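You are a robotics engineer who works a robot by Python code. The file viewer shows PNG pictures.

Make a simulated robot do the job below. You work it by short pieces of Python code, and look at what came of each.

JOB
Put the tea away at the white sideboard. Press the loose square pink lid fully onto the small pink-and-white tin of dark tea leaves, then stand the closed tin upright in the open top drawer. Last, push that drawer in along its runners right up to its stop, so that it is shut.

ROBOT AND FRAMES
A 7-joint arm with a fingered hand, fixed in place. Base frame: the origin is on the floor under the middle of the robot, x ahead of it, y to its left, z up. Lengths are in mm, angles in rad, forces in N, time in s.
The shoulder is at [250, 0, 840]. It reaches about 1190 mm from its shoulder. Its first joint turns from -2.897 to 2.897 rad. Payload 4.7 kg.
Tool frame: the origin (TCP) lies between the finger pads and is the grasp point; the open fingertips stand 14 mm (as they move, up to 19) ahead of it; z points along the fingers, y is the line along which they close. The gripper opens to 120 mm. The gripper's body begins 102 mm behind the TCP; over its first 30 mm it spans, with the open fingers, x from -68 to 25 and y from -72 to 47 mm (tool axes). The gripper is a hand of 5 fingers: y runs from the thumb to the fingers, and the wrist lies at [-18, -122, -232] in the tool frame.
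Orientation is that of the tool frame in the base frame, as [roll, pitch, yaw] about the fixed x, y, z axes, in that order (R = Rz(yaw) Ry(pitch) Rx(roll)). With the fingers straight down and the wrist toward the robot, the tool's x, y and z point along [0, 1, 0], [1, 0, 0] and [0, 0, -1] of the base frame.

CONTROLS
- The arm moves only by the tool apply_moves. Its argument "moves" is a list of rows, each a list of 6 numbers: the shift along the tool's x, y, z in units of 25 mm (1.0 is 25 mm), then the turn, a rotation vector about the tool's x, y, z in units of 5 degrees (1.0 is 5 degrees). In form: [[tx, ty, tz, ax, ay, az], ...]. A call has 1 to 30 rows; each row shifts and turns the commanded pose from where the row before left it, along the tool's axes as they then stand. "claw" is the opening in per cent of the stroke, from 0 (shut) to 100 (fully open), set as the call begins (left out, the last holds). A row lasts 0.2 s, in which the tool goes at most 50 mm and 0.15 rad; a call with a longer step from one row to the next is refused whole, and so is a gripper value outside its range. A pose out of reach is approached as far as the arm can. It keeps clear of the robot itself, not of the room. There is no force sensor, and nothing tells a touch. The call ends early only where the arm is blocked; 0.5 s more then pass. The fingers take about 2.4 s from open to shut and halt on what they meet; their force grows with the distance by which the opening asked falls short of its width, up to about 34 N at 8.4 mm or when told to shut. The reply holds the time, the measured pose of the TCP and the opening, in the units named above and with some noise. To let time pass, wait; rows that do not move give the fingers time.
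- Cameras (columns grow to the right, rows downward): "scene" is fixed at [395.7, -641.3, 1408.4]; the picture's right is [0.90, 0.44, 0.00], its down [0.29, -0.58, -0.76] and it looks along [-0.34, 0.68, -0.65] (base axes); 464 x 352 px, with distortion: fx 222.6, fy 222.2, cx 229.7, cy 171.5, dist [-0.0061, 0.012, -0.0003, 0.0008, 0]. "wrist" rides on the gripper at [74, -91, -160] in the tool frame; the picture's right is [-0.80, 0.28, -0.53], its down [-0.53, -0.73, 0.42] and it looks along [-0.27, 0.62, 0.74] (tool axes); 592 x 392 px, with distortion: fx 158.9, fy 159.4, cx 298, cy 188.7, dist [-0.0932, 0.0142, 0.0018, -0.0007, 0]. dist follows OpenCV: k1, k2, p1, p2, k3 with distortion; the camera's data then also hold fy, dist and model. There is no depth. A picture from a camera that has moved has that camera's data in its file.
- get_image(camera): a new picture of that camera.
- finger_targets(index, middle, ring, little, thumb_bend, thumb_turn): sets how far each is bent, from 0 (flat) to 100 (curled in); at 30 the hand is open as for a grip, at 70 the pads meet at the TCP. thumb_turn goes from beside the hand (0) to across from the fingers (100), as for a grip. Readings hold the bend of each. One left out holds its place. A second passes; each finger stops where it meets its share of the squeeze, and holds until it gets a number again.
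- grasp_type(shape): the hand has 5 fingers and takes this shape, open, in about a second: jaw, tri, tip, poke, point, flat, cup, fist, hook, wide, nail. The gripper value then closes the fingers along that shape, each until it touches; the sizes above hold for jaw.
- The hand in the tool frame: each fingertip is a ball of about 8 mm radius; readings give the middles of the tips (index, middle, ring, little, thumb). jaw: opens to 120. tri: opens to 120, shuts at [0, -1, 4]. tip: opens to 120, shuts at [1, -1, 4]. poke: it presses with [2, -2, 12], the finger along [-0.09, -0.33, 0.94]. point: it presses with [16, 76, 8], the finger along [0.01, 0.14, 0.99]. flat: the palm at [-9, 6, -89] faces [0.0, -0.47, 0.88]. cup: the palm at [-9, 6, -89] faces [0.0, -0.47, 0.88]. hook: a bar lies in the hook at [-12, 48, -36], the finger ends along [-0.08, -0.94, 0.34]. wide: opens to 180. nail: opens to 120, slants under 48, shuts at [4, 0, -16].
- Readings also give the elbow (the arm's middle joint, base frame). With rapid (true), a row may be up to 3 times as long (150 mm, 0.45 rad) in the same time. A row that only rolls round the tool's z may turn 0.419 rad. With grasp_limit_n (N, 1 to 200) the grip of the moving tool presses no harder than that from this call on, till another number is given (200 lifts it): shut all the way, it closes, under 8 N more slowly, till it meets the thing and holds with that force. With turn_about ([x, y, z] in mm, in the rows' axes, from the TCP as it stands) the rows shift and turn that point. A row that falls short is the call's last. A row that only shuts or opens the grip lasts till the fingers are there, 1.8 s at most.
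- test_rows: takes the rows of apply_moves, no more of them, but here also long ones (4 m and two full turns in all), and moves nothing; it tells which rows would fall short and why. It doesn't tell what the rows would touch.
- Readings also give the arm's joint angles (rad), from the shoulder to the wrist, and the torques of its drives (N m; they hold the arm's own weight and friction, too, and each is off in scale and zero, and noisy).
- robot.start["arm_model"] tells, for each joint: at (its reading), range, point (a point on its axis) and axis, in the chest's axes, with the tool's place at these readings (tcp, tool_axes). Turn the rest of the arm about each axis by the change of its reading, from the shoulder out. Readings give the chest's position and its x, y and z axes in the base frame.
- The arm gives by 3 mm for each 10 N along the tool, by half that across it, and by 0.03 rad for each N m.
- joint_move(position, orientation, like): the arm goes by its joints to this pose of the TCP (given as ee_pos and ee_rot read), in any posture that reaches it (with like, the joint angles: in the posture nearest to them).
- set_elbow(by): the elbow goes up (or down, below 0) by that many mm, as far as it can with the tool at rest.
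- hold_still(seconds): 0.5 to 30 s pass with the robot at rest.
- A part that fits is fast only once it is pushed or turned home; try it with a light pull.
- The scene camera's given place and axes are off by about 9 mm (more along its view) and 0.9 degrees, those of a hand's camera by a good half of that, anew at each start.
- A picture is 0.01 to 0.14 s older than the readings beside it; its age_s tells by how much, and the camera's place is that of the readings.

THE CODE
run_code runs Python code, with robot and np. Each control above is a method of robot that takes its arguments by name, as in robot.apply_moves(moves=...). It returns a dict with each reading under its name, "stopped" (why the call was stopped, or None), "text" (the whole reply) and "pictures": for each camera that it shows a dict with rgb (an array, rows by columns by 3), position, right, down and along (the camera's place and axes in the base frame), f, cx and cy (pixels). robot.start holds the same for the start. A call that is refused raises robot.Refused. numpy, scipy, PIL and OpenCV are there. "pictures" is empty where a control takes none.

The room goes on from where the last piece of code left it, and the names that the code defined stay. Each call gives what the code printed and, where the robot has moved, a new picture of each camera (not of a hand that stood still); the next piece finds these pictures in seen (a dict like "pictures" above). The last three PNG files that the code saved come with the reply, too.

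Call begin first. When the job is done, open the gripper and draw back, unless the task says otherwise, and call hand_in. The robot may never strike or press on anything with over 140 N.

Request:
begin()

```text
The code runs in /workdir/runs/start0.
time: 0.0
ee_pos: [452.6, 228.9, 1098.4]
ee_rot: [-3.141, 0.001, 1.571]
finger_gap: 119.7
shape: jaw
bend: [30.0, 30.0, 30.0, 30.0, 30.0, 97.0]
fingertips: [[7.0, 68.0, 4.3], [-13.7, 68.0, 4.7], [-33.0, 68.7, -0.2], [-51.3, 67.2, -21.4], [0.3, -68.8, 2.9]]
joint angles: [-1.213, -0.611, 0.164, 1.995, -0.613, 1.377, 1.267]
joint torques: [1.15, 1.46, -11.01, -12.88, -1.45, -0.43, 0.17]
elbow: [177.4, -195.6, 1278.3]
chest position: [250.2, 1.4, 839.1]
chest axes: [[1.0, 0.0, -0.0001], [0.0, 1.0, 0.0], [0.0001, 0.0, 1.0]]
at 0 s; pictures: scene, wrist
```

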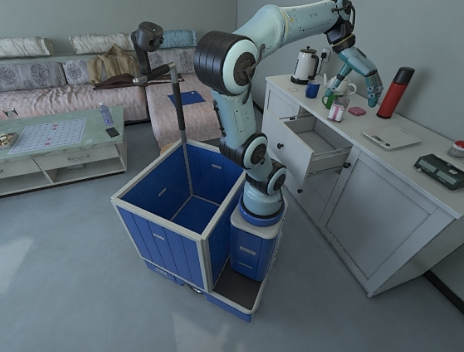

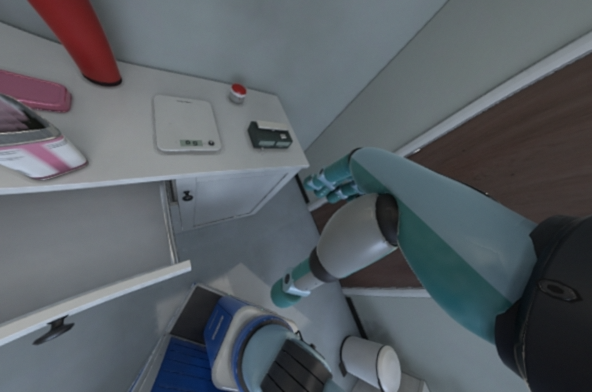

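```python
from PIL import Image
import cv2, json
s=robot.start
for k,v in s.items():
    if k not in('pictures',): print(k, v)
for c,p in s['pictures'].items():
    print(c,{k:v for k,v in p.items() if k!='rgb'})
def up(img,box,f,name):
    im=Image.fromarray(img).crop(box); im=im.resize((im.width*f,im.height*f),Image.BICUBIC); im.save(name)
up(s['pictures']['scene']['rgb'],(250,20,464,220),5,'a.png')
up(s['pictures']['wrist']['rgb'],(0,0,320,392),3,'b.png')
```

```text
stopped None
text time: 0.0
ee_pos: [452.6, 228.9, 1098.4]
ee_rot: [-3.141, 0.001, 1.571]
finger_gap: 119.7
shape: jaw
bend: [30.0, 30.0, 30.0, 30.0, 30.0, 97.0]
fingertips: [[7.0, 68.0, 4.3], [-13.7, 68.0, 4.7], [-33.0, 68.7, -0.2], [-51.3, 67.2, -21.4], [0.3, -68.8, 2.9]]
joint angles: [-1.213, -0.611, 0.164, 1.995, -0.613, 1.377, 1.267]
joint torques: [1.15, 1.46, -11.01, -12.88, -1.45, -0.43, 0.17]
elbow: [177.4, -195.6, 1278.3]
chest position: [250.2, 1.4, 839.1]
chest axes: [[1.0, 0.0, -0.0001], [0.0, 1.0, 0.0], [0.0001, 0.0, 1.0]]
time 0.0
ee_pos [452.6, 228.9, 1098.4]
ee_rot [-3.141, 0.001, 1.571]
finger_gap 119.7
shape jaw
bend [30.0, 30.0, 30.0, 30.0, 30.0, 97.0]
fingertips [[7.0, 68.0, 4.3], [-13.7, 68.0, 4.7], [-33.0, 68.7, -0.2], [-51.3, 67.2, -21.4], [0.3, -68.8, 2.9]]
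joint angles [-1.213, -0.611, 0.164, 1.995, -0.613, 1.377, 1.267]
joint torques [1.15, 1.46, -11.01, -12.88, -1.45, -0.43, 0.17]
elbow [177.4, -195.6, 1278.3]
chest position [250.2, 1.4, 839.1]
chest axes [[1.0, 0.0, -0.0001], [0.0, 1.0, 0.0], [0.0001, 0.0, 1.0]]
arm_model {'at': [-1.21335, -0.61034, 0.16354, 1.99439, -0.61191, 1.37759, 1.26728], 'range': [[-2.86234, 2.86234], [-1.46608, 2.05949], [-0.45379, 1.65806], [0.03491, 2.56563], [-2.86234, 2.86234], [-2.00713, 2.00713], [-3.00197, 3.00197]], 'point': [[-0.1, 0.0, -159.9], [-0.1, 0.0, 0.1], [-49.0, -130.9, 199.9], [-72.4, -193.7, 438.1], [-24.4, -65.0, 483.8], [78.5, 210.3, 490.7], [120.6, 210.4, 434.8]], 'axis': [[0.0001, 0.0, -1.0], [-0.9368, 0.3499, -0.0001], [-0.9368, 0.3499, -0.0001], [-0.9368, 0.3499, -0.0001], [0.3498, 0.9365, 0.0233], [-0.7621, 0.299, -0.5743], [0.6018, 0.0002, -0.7986]], 'slides': [False, False, False, False, False, False, False], 'tcp': [200.9, 228.2, 258.4], 'tool_axes': [[0.0, 1.0, 0.0002], [1.0, 0.0, 0.0], [0.0, 0.0002, -1.0]]}
scene {'position': array([ 395.7, -641.3, 1408.4]), 'right': array([0.8966, 0.4429, 0.    ]), 'down': array([ 0.2883, -0.5837, -0.7591]), 'along': array([-0.3362,  0.6806, -0.651 ]), 'f': 222.6, 'cx': 229.7, 'cy': 171.5, 'fy': 222.2, 'dist': array([-0.0061,  0.012 , -0.0003,  0.0008,  0.    ]), 'model': 'radial', 'age_s': 0.08}
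wrist {'position': array([ 360.3,  303.4, 1256.6]), 'right': array([ 0.2795, -0.8048,  0.5237]), 'down': array([-0.7337, -0.5309, -0.4241]), 'along': array([ 0.6193, -0.2657, -0.7388]), 'f': 158.9, 'cx': 298.0, 'cy': 188.7, 'fy': 159.4, 'dist': array([-0.0932,  0.0142,  0.0018, -0.0007,  0.    ]), 'model': 'radial', 'age_s': 0.024}
at 0 s; pictures: a.png, b.png
```

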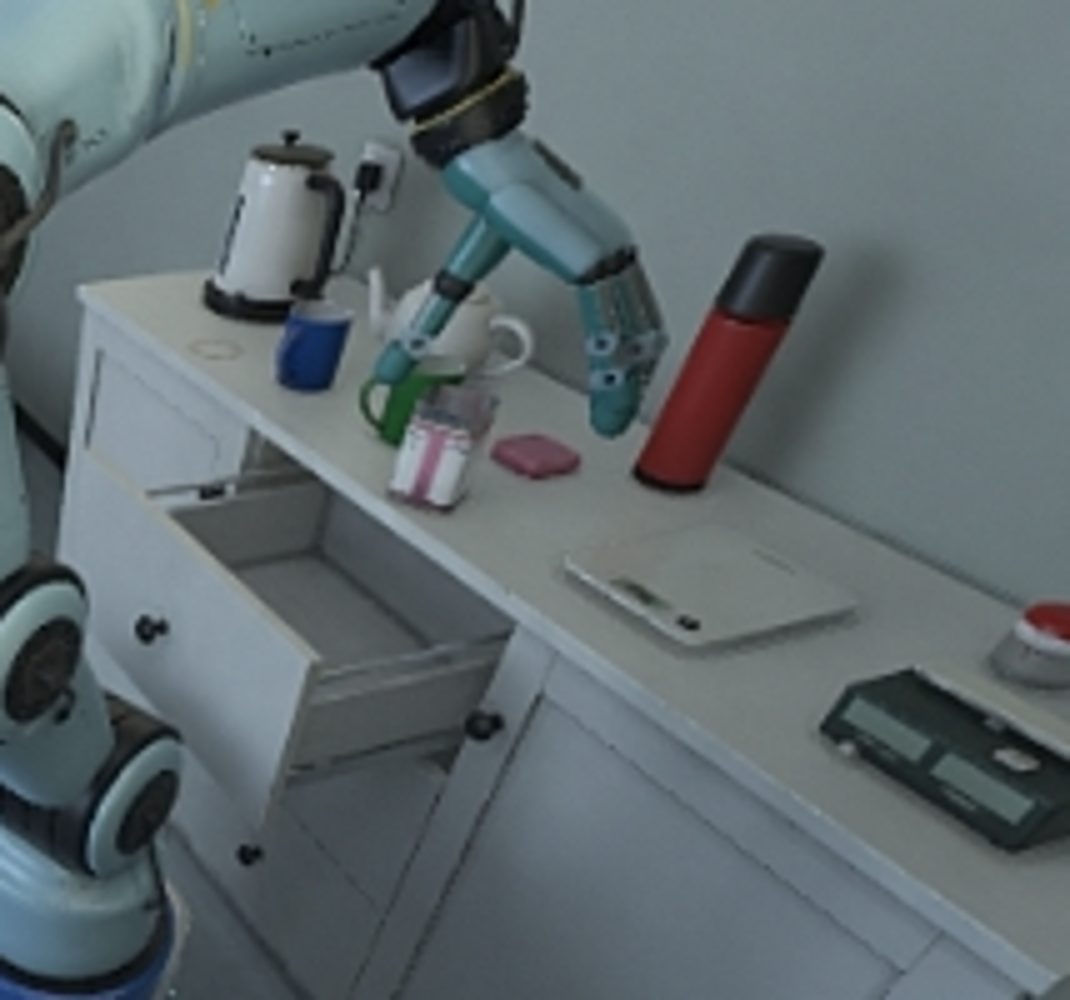

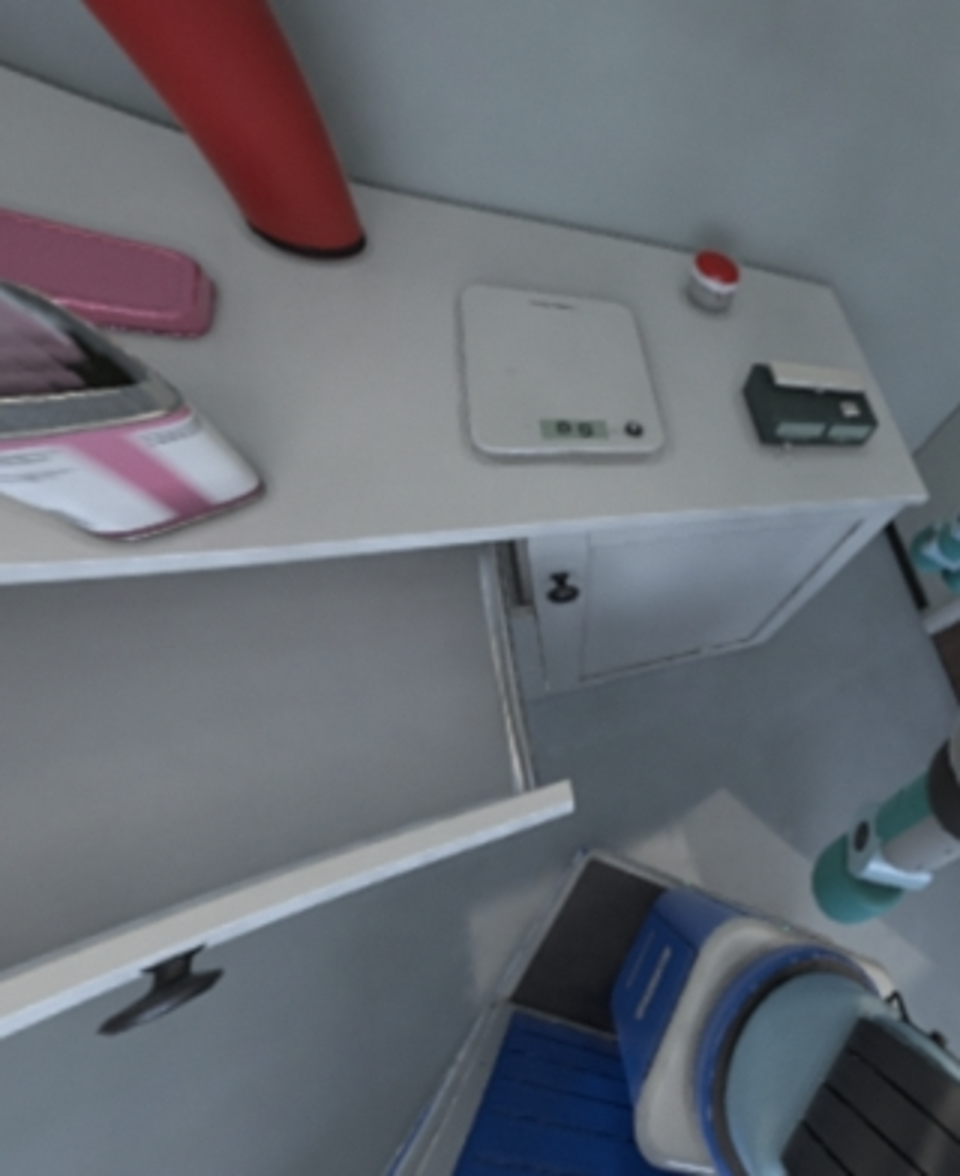

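```python
from scipy.spatial.transform import Rotation as Rot
np.set_printoptions(precision=1,suppress=True,linewidth=150)
def K(p): return np.array([[p['f'],0,p['cx']],[0,p.get('fy',p['f']),p['cy']],[0,0,1.]])
def Rc(p): return np.array([p['right'],p['down'],p['along']],float)
def ray(p,uv):
    n=cv2.undistortPointsIter(np.array([[uv]],float),K(p),np.array(p['dist'],float),None,None,(3,100,1e-9))[0,0]
    d=Rc(p).T@np.array([n[0],n[1],1.]); return np.array(p['position'],float),d/np.linalg.norm(d)
def proj(p,X):
    X=np.atleast_2d(np.array(X,float)); Xc=(X-p['position'])@Rc(p).T
    return cv2.projectPoints(Xc,np.zeros(3),np.zeros(3),K(p),np.array(p['dist'],float))[0][:,0]
def onz(p,uv,z):
    o,d=ray(p,uv); return o+d*(z-o[2])/d[2]
def tri(obs):
    A=np.zeros((3,3));b=np.zeros(3)
    rs=[ray(p,uv) for p,uv in obs]
    for o,d in rs:
        M=np.eye(3)-np.outer(d,d);A+=M;b+=M@o
    X=np.linalg.solve(A,b)
    return X,np.array([np.linalg.norm(np.cross(X-o,d)) for o,d in rs])
S0=s['pictures']['scene'];W0=s['pictures']['wrist']
sa=lambda x,y:(250+(x+.5)/5-.5,20+(y+.5)/5-.5)
wb=lambda x,y:((x+.5)/3-.5,(y+.5)/3-.5)
for n,a,b in [('scale btn',(688,622),(633,429)),('doorknob',(483,724),(563,592)),('drawer front R top',(313,662),(571,783)),('drawerknob',(148,630),(160,1003)),('timer',(1055,620),(715,268)),('tin bottom',(447,512),(262,490))]:
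    print(n,*tri([(S0,sa(*a)),(W0,wb(*b))]))
```

```text
scale btn [671.  465.7 832.9] [5. 5.]
doorknob [545.9 451.  675.2] [5.6 5.6]
drawer front R top [374.2 324.9 779.1] [10.1 10.1]
drawerknob [175.7 474.4 666.1] [4.7 4.7]
timer [932.8 537.4 868.2] [3.3 3.3]
tin bottom [451.5 624.6 817.3] [7.4 7.4]
at 0 s; pictures: none, as the robot has not moved
```

```python
def ortho(p,z,x0,x1,y0,y1,sc=1.0,name=None,grid=50):
    xs=np.arange(x0,x1,1/sc);ys=np.arange(y1,y0,-1/sc)
    X,Y=np.meshgrid(xs,ys);P=np.stack([X.ravel(),Y.ravel(),np.full(X.size,float(z))],1)
    Xc=(P-p['position'])@Rc(p).T
    x=Xc[:,0]/Xc[:,2];y=Xc[:,1]/Xc[:,2];r2=x*x+y*y;k1,k2,p1,p2,k3=p['dist']
    f=1+k1*r2+k2*r2*r2
    u=(x*f+2*p1*x*y+p2*(r2+2*x*x))*p['f']+p['cx'];v=(y*f+p1*(r2+2*y*y)+2*p2*x*y)*p['fy']+p['cy']
    u[Xc[:,2]<=0]=-10
    im=cv2.remap(p['rgb'],u.reshape(X.shape).astype('f4'),v.reshape(X.shape).astype('f4'),cv2.INTER_CUBIC)
    if grid:
        ov=im.copy()
        for gx in np.arange(np.ceil(x0/grid)*grid,x1,grid):
            c=int(round((gx-x0)*sc));cv2.line(ov,(c,0),(c,im.shape[0]),(255,255,0),1);cv2.putText(im,str(int(gx)),(c+2,12),0,0.4,(255,255,0),1)
        for gy in np.arange(np.ceil(y0/grid)*grid,y1,grid):
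            c=int(round((y1-gy)*sc));cv2.line(ov,(0,c),(im.shape[1],c),(255,255,0),1);cv2.putText(im,str(int(gy)),(2,c-2),0,0.4,(255,255,0),1)
        im=cv2.addWeighted(im,0.75,ov,0.25,0)
    if name: Image.fromarray(im).save(name)
    return im
ortho(S0,820,-100,1100,100,1200,0.8,'a.png',100)
ortho(W0,820,-100,1100,100,1200,0.8,'b.png',100);
```

```text
at 0 s; pictures: a.png, b.png
```

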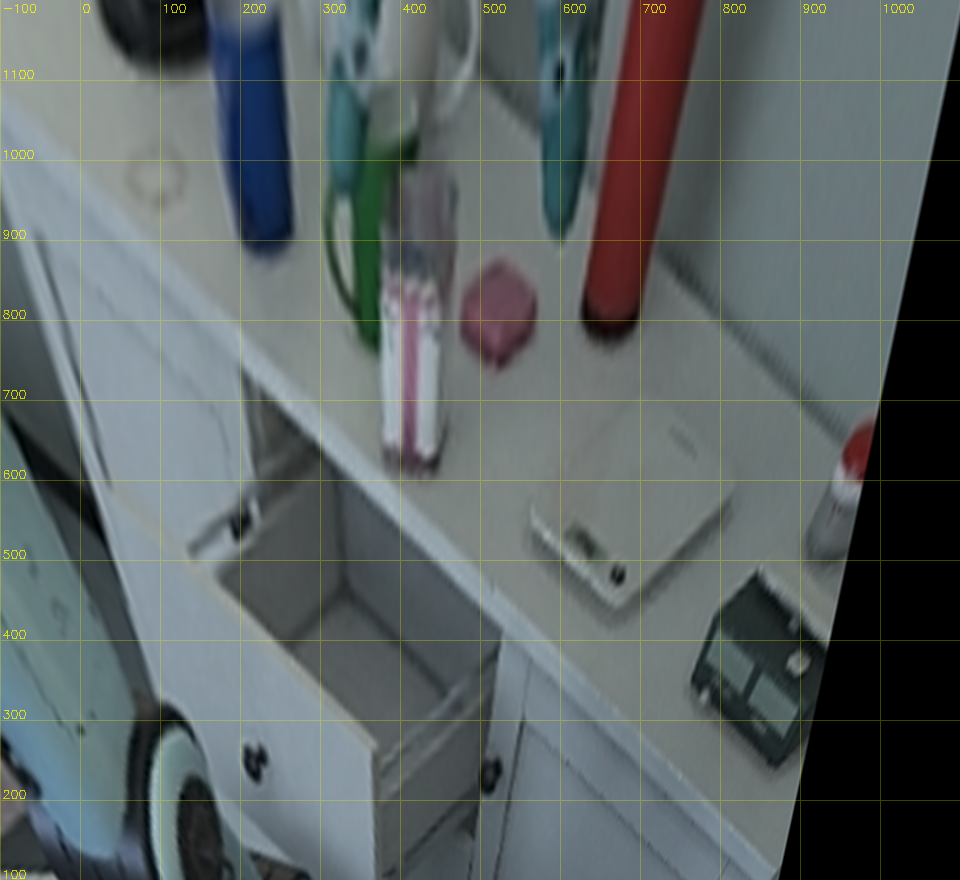

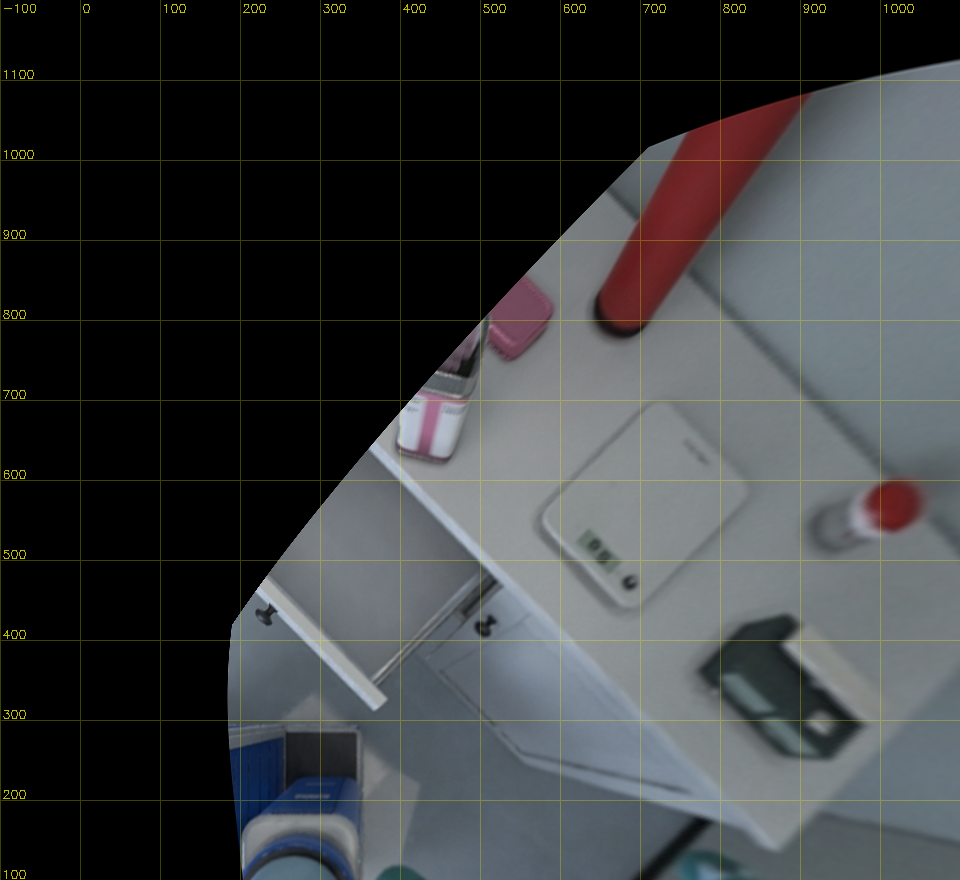

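```python
def Rof(r): return Rot.from_euler('xyz',r['ee_rot']).as_matrix()
def Rdown(az,tilt=0,roll=0):
    # tool y at azimuth az (deg), z down; tilt: turn about tool x (deg), roll: about tool y
    a=np.radians(az); y=np.array([np.cos(a),np.sin(a),0]); z=np.array([0,0,-1.]); x=np.cross(y,z)
    return np.stack([x,y,z],1)@Rot.from_euler('x',tilt,degrees=True).as_matrix()@Rot.from_euler('y',roll,degrees=True).as_matrix()
cmd={'p':np.array(s['ee_pos'],float),'R':Rdown(0)}
last={'r':s}
def mkrows(p,R,step=30,astep=0.1,p0=None,R0=None):
    p0=cmd['p'] if p0 is None else p0; R0=cmd['R'] if R0 is None else R0
    p=np.array(p,float); rv=Rot.from_matrix(R0.T@R).as_rotvec()
    n=max(1,int(np.ceil(max(np.linalg.norm(p-p0)/step,np.linalg.norm(rv)/astep))))
    rows=[];Rk=R0.copy();dR=Rot.from_rotvec(rv/n).as_matrix()
    for i in range(n):
        rows.append(list(Rk.T@((p-p0)/n)/25)+list(np.degrees(rv/n)/5));Rk=Rk@dR
    return [[float(v) for v in r] for r in rows]
def show(r):
    last['r']=r
    e=Rot.from_matrix(Rof(r)@cmd['R'].T).as_rotvec()
    print('t',r['time'],'pos',r['ee_pos'],'err',np.array(r['ee_pos'])-cmd['p'],'roterr(deg)',np.round(np.degrees(e),2).tolist(),'gap',r['finger_gap'],'stop',r['stopped'])
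def goto(p=None,R=None,step=30,astep=0.1,quiet=False,**kw):
    p=cmd['p'] if p is None else np.array(p,float); R=cmd['R'] if R is None else R
    rows=mkrows(p,R,step,astep)
    for i in range(0,len(rows),30):
        r=robot.apply_moves(moves=rows[i:i+30],**kw)
        if r['stopped']:
            print('STOPPED',r['text']); cmd['p']=np.array(r['ee_pos'],float);cmd['R']=Rof(r);last['r']=r;return r
    cmd['p']=p.copy();cmd['R']=R.copy()
    if quiet: last['r']=r
    else: show(r)
    return r
def test(p,R,p0=None,R0=None):
    r=robot.test_rows(moves=mkrows(p,R,100,0.3,p0,R0));print(r['text'])
def snap(c='wrist'):
    r=robot.get_image(camera=c);return r['pictures'][c]
test([330,520,1080],Rdown(60))
r=goto([330,520,1080],Rdown(60))
print(r['text'], r['pictures'].keys())
```

```text
every row is in reach
fingertips at the last pose, as now bent (base frame): [[356.0, 582.0, 1076.0], [374.0, 572.0, 1075.0], [391.0, 563.0, 1080.0], [406.0, 552.0, 1102.0], [294.0, 460.0, 1077.0]]
t 2.9 pos [332.0, 519.7, 1079.5] err [ 2.  -0.3 -0.5] roterr(deg) [0.02, -0.14, -0.17] gap 119.4 stop None
time: 2.9
ee_pos: [332.0, 519.7, 1079.5]
ee_rot: [3.14, 0.002, 2.615]
finger_gap: 119.4
shape: jaw
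bend: [30.0, 30.0, 30.0, 30.0, 30.0, 97.0]
fingertips: [[7.0, 68.0, 4.3], [-13.7, 68.0, 4.7], [-33.0, 68.7, -0.2], [-51.3, 67.2, -21.4], [0.3, -68.8, 2.9]]
joint angles: [-1.485, -0.255, 0.215, 1.731, -0.344, 0.88, 0.583]
joint torques: [1.1, -11.56, -17.77, -14.23, -0.67, -1.31, 0.25]
elbow: [246.0, -27.0, 1324.9]
joints allow a turn about the tool's z of: [1.92, -2.618]
chest position: [250.2, 1.5, 839.1]
chest axes: [[1.0, -0.0001, -0.0001], [0.0001, 1.0, -0.0001], [0.0001, 0.0001, 1.0]] dict_keys([])
at 3 s; pictures: scene, wrist
```

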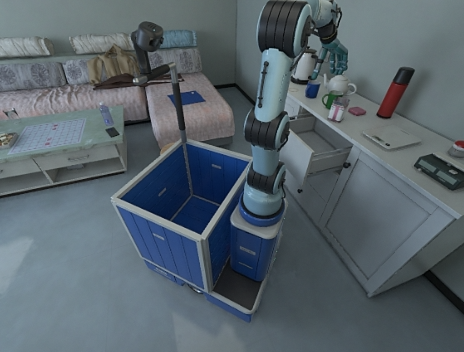

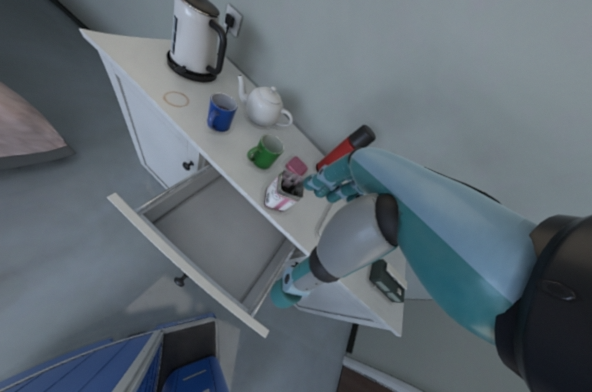

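```python
W1=seen['wrist'];S1=seen['scene']
ortho(W1,820,-100,800,200,1100,1.0,'a.png',100)
r=goto([520,660,1030],Rdown(50))
W2=snap()
up(W2['rgb'],(130,60,380,330),4,'b.png')
```

```text
t 5.4 pos [519.1, 658.0, 1030.2] err [-0.9 -2.   0.2] roterr(deg) [-0.1, -0.07, -0.03] gap 119.4 stop None
at 5 s; pictures: scene, wrist, a.png, b.png
```

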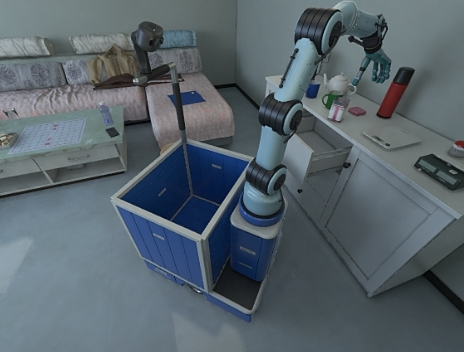

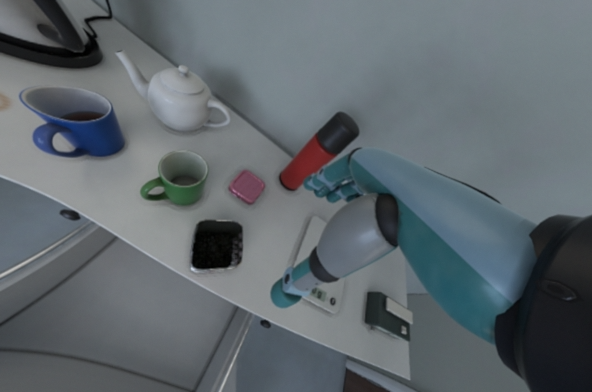

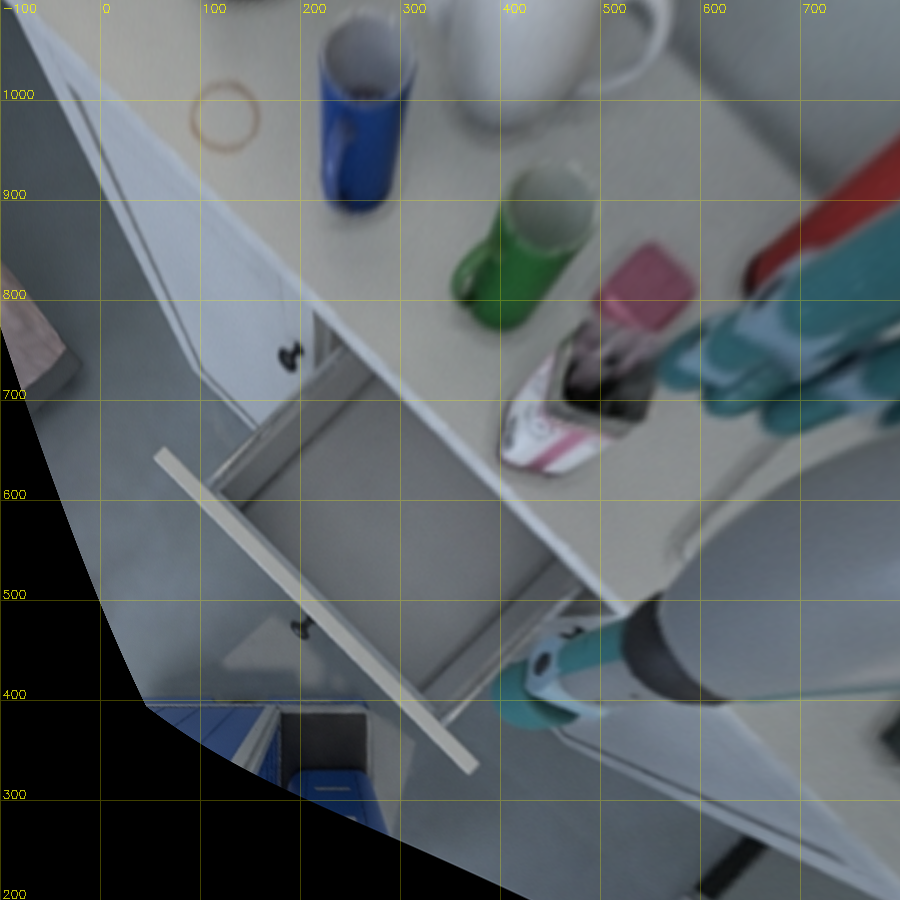

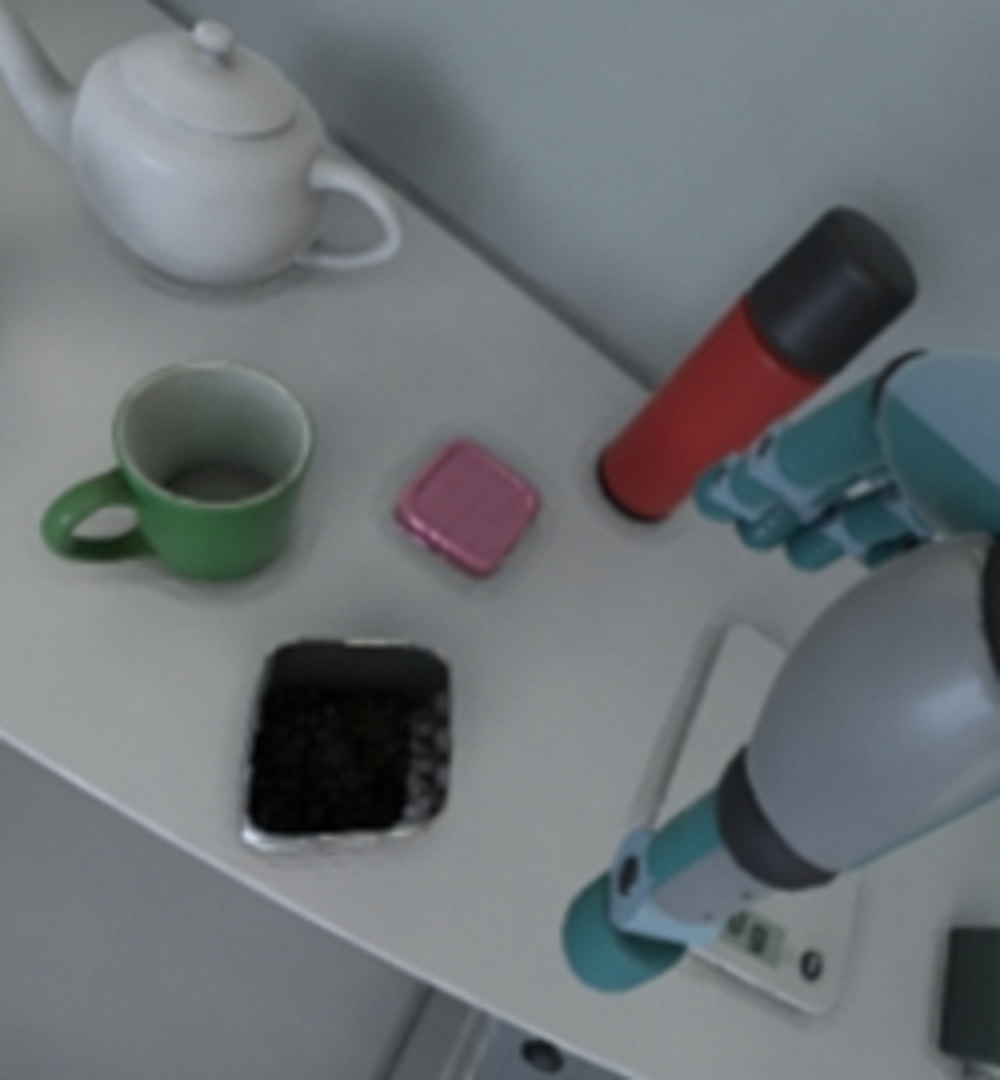

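```python
views=[]
def grab(tag=''):
    robot.hold_still(seconds=0.5)
    ims=[];rs=[]
    for i in range(3):
        r=robot.get_image(camera='wrist');ims.append(r['pictures']['wrist']);rs.append(r)
    p=dict(ims[-1]);p['rgb']=np.mean([i['rgb'].astype(float) for i in ims],0).round().astype('u1')
    for k in('position','right','down','along'): p[k]=np.mean([i[k] for i in ims],0)
    p['tag']=tag;p['cmdp']=cmd['p'].copy();p['cmdR']=cmd['R'].copy()
    if 'ee_pos' in rs[-1]:
        p['ee']=np.mean([r['ee_pos'] for r in rs],0);p['eR']=Rot.from_matrix([Rof(r) for r in rs]).mean().as_matrix()
    views.append(p);return p
p=grab('a');print(p.keys()); print(robot.get_image(camera='wrist')['text'])
for P,R in [([500,660,975],Rdown(50)),([480,620,980],Rdown(90)),([430,620,980],Rdown(10)),([470,700,980],Rdown(70,-25))]:
    test(P,R)
```

```text
dict_keys(['position', 'right', 'down', 'along', 'f', 'cx', 'cy', 'fy', 'dist', 'model', 'age_s', 'rgb', 'tag', 'cmdp', 'cmdR'])
taken
every row is in reach
fingertips at the last pose, as now bent (base frame): [[537.0, 716.0, 970.0], [552.0, 703.0, 969.0], [568.0, 691.0, 974.0], [581.0, 678.0, 996.0], [454.0, 606.0, 971.0]]
every row is in reach
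fingertips at the last pose, as now bent (base frame): [[472.0, 687.0, 975.0], [492.0, 687.0, 974.0], [512.0, 688.0, 979.0], [530.0, 686.0, 1001.0], [479.0, 550.0, 976.0]]
every row is in reach
fingertips at the last pose, as now bent (base frame): [[495.0, 638.0, 975.0], [498.0, 618.0, 974.0], [502.0, 599.0, 979.0], [504.0, 581.0, 1001.0], [361.0, 607.0, 976.0]]
every row is in reach
fingertips at the last pose, as now bent (base frame): [[484.0, 761.0, 1004.0], [503.0, 755.0, 1004.0], [521.0, 747.0, 1008.0], [534.0, 730.0, 1028.0], [448.0, 642.0, 947.0]]
at 6 s; pictures: scene, wrist
```

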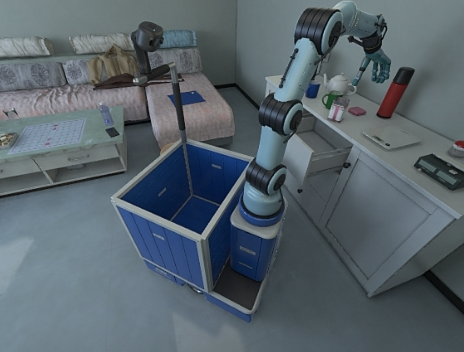

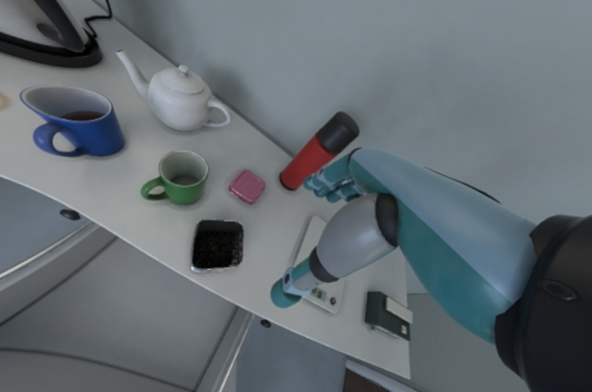

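```python
def grab(tag=''):
    r0=robot.hold_still(seconds=0.5);last['r']=r0
    ims=[robot.get_image(camera='wrist')['pictures']['wrist'] for i in range(3)]
    p=dict(ims[-1]);p['rgb']=np.mean([i['rgb'].astype(float) for i in ims],0).round().astype('u1')
    for k in('position','right','down','along'): p[k]=np.mean([i[k] for i in ims],0)
    p['tag']=tag;p['cmdp']=cmd['p'].copy();p['cmdR']=cmd['R'].copy()
    p['ee']=np.array(r0['ee_pos']);p['eR']=Rof(r0);p['tips']=np.array(r0['fingertips'])
    views.append(p);return p
for P,R in [([500,650,975],Rdown(50)),([480,620,980],Rdown(95)),([430,620,980],Rdown(10)),([540,600,980],Rdown(60,20))]:
    goto(P,R);p=grab()
    print(p['cmdR'].T@(p['position']-p['cmdp']), p['eR'].T@(p['position']-p['ee']))
Image.fromarray(np.vstack([np.hstack([views[1]['rgb'],views[2]['rgb']]),np.hstack([views[3]['rgb'],views[4]['rgb']])])).save('a.png')
```

```text
t 6.9 pos [498.6, 647.7, 974.6] err [-1.4 -2.3 -0.4] roterr(deg) [-0.0, -0.15, -0.03] gap 119.4 stop None
[  74.8  -91.3 -159.1] [  75.   -88.7 -159.9]
t 9.6 pos [478.2, 619.5, 979.0] err [-1.8 -0.5 -1. ] roterr(deg) [0.13, 0.24, 0.19] gap 119.4 stop None
[  73.7  -90.2 -159.4] [  72.9  -89.5 -160.2]
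t 13.5 pos [428.2, 618.8, 979.1] err [-1.8 -1.2 -0.9] roterr(deg) [0.13, -0.07, -0.08] gap 119.4 stop None
[  74.5  -91.3 -158.7] [  75.6  -88.9 -159.7]
t 16.6 pos [537.4, 602.3, 978.9] err [-2.6  2.3 -1.1] roterr(deg) [0.48, -0.14, 0.17] gap 119.4 stop None
[  75.8  -90.7 -158.3] [  73.3  -90.7 -159.3]
at 17 s; pictures: scene, wrist, a.png
```

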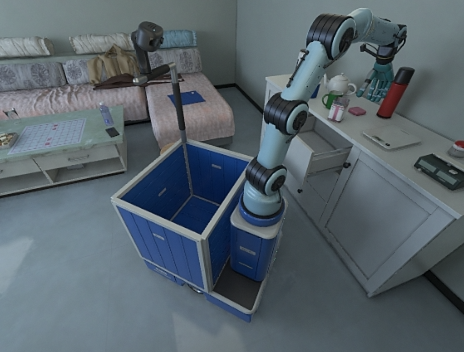

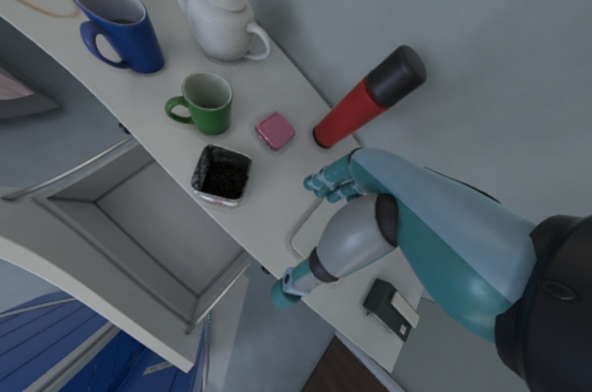

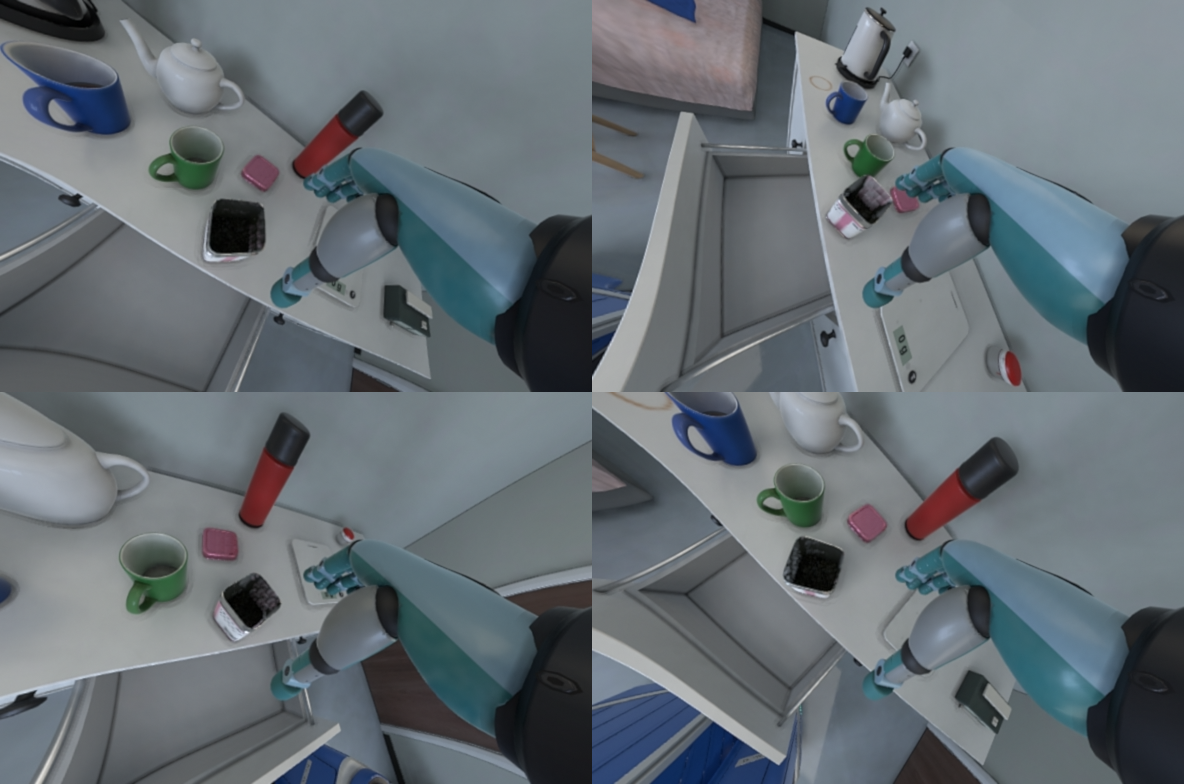

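```python
def crop(p,X,half=40,f=6,gamma=0.8):
    u,v=proj(p,X)[0];x0=int(round(u-half));y0=int(round(v-half))
    M=np.array([[f,0,(-x0+.5)*f-.5],[0,f,(-y0+.5)*f-.5]],float)
    im=cv2.warpAffine(p['rgb'],M,(2*half*f,2*half*f),flags=cv2.INTER_CUBIC)
    im=(255*np.clip(im/200.,0,1)**gamma).astype('u1')
    return im,x0,y0
def tile(ims,n,name):
    h,w=ims[0].shape[:2]
    while len(ims)%n: ims=ims+[np.zeros_like(ims[0])]
    Image.fromarray(np.vstack([np.hstack(ims[i:i+n]) for i in range(0,len(ims),n)])).save(name)
VV=views+[W1]
tile([crop(p,[435,665,880],45,5)[0] for p in VV],3,'a.png')
tile([crop(p,[540,805,830],28,8)[0] for p in VV],3,'b.png')
```

```text
at 17 s; pictures: a.png, b.png
```

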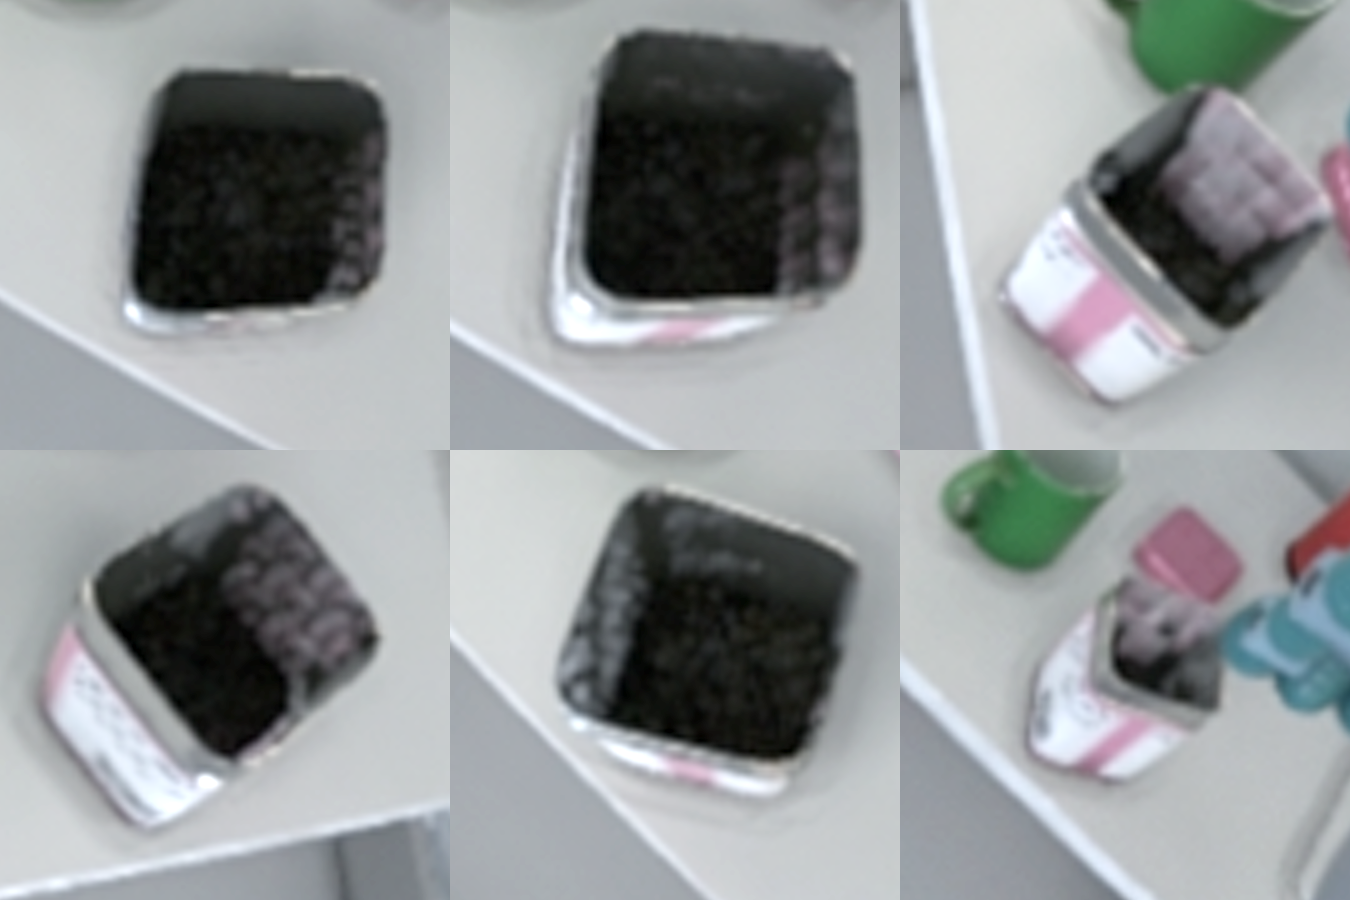

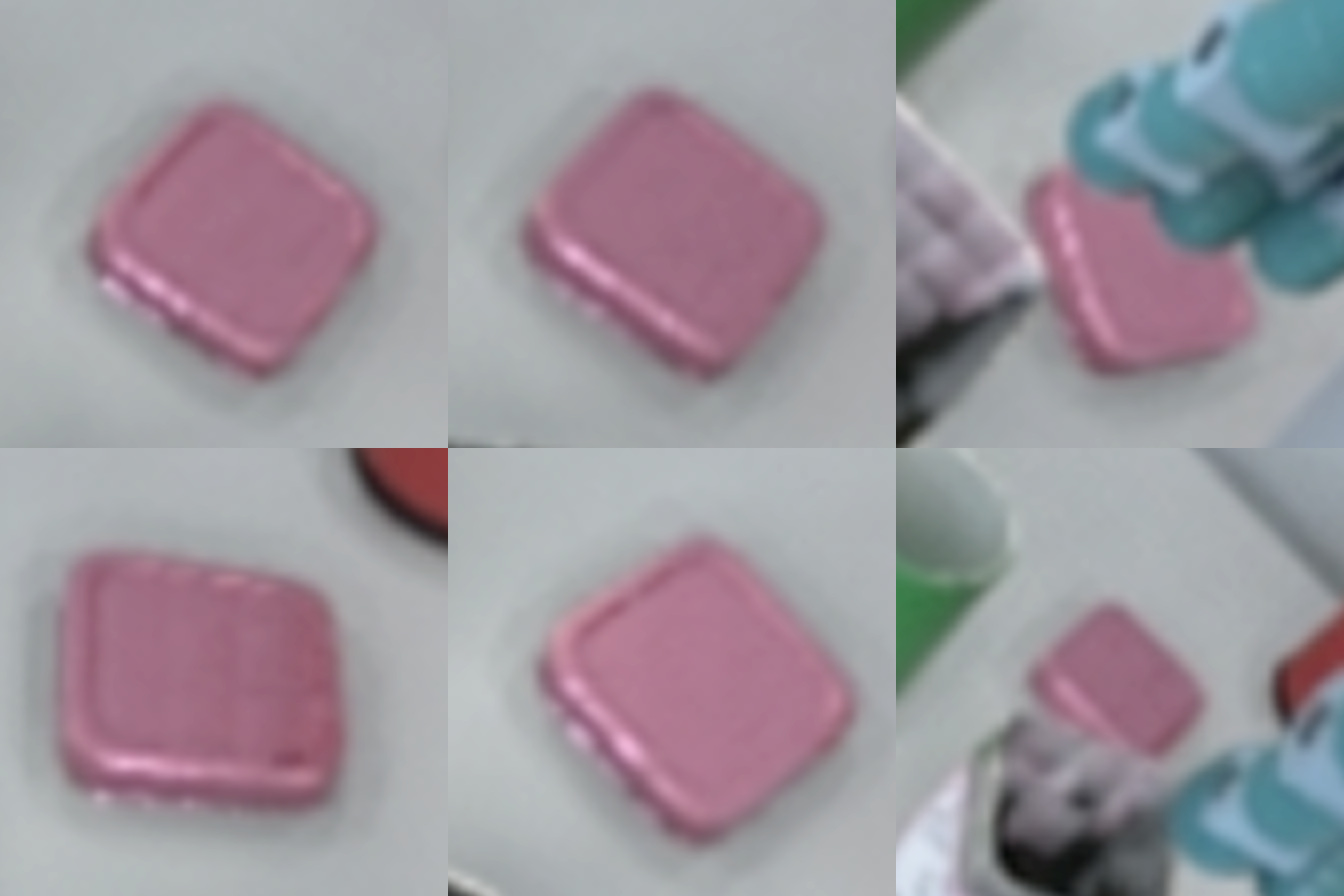

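```python
VV=views+[W1,W0]
for i,p in enumerate(VV): Image.fromarray(cv2.resize(p['rgb'],None,fx=3,fy=3,interpolation=cv2.INTER_CUBIC)).save(f'v{i}.png')
init={'tknob':tri([(VV[0],(183,69)),(VV[1],(196,44)),(VV[2],(910-592,98))]),
'btn':tri([(VV[0],(332,301)),(VV[1],(353,295)),(VV[2],(912-592,377)),(W0,(211,143))]),
'knobR':tri([(VV[0],(265,323)),(VV[1],(279,320)),(VV[2],(826-592,338)),(W0,(187,197))]),
'knobL':tri([(VV[0],(69,214)),(VV[1],(68,200)),(VV[2],(795-592,145)),(W1,(187,166))]),
'timer':tri([(VV[2],(1012-592,369)),(VV[3],(348,535-392)),(W0,(238,89))]),
'dfR':tri([(VV[3],(340,729-392)),(VV[4],(188,372)),(W0,(191,270)),(W1,(266,337))]),
'dfL':tri([(VV[2],(681-592,113)),(W1,(108,197))]),
'tabR':tri([(VV[0],(410,379)),(VV[1],(431,378)),(VV[4],(392,372)),(W0,(309,165)),(W1,(402,336))]),
'tabL':tri([(VV[2],(795-592,33)),(W1,(79,29))]),
}
for k,v in init.items(): print(k,*v)
```

```text
tknob [ 404.4 1007.5  957.7] [5.1 4.  8.6]
btn [686.8 470.3 831.1] [1.6 1.6 7.6 7.2]
knobR [558.8 453.7 675.8] [ 3.1  1.5 11.2  7.4]
knobL [176.9 839.3 663.6] [ 6.1  5.6 10.5  1.6]
timer [959.8 546.5 858.5] [11.4  7.8  3.8]
dfR [378.6 312.1 779.5] [ 3.3  6.4 11.2  6.2]
dfL [ 33.9 664.  765. ] [0.1 0.1]
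tabR [898.3 131.1 810.4] [ 2.6  2.4  7.9 10.2  3.5]
tabL [-169.  1219.1  774.3] [2.3 2.3]
at 17 s; pictures: v4.png, v5.png, v6.png
```

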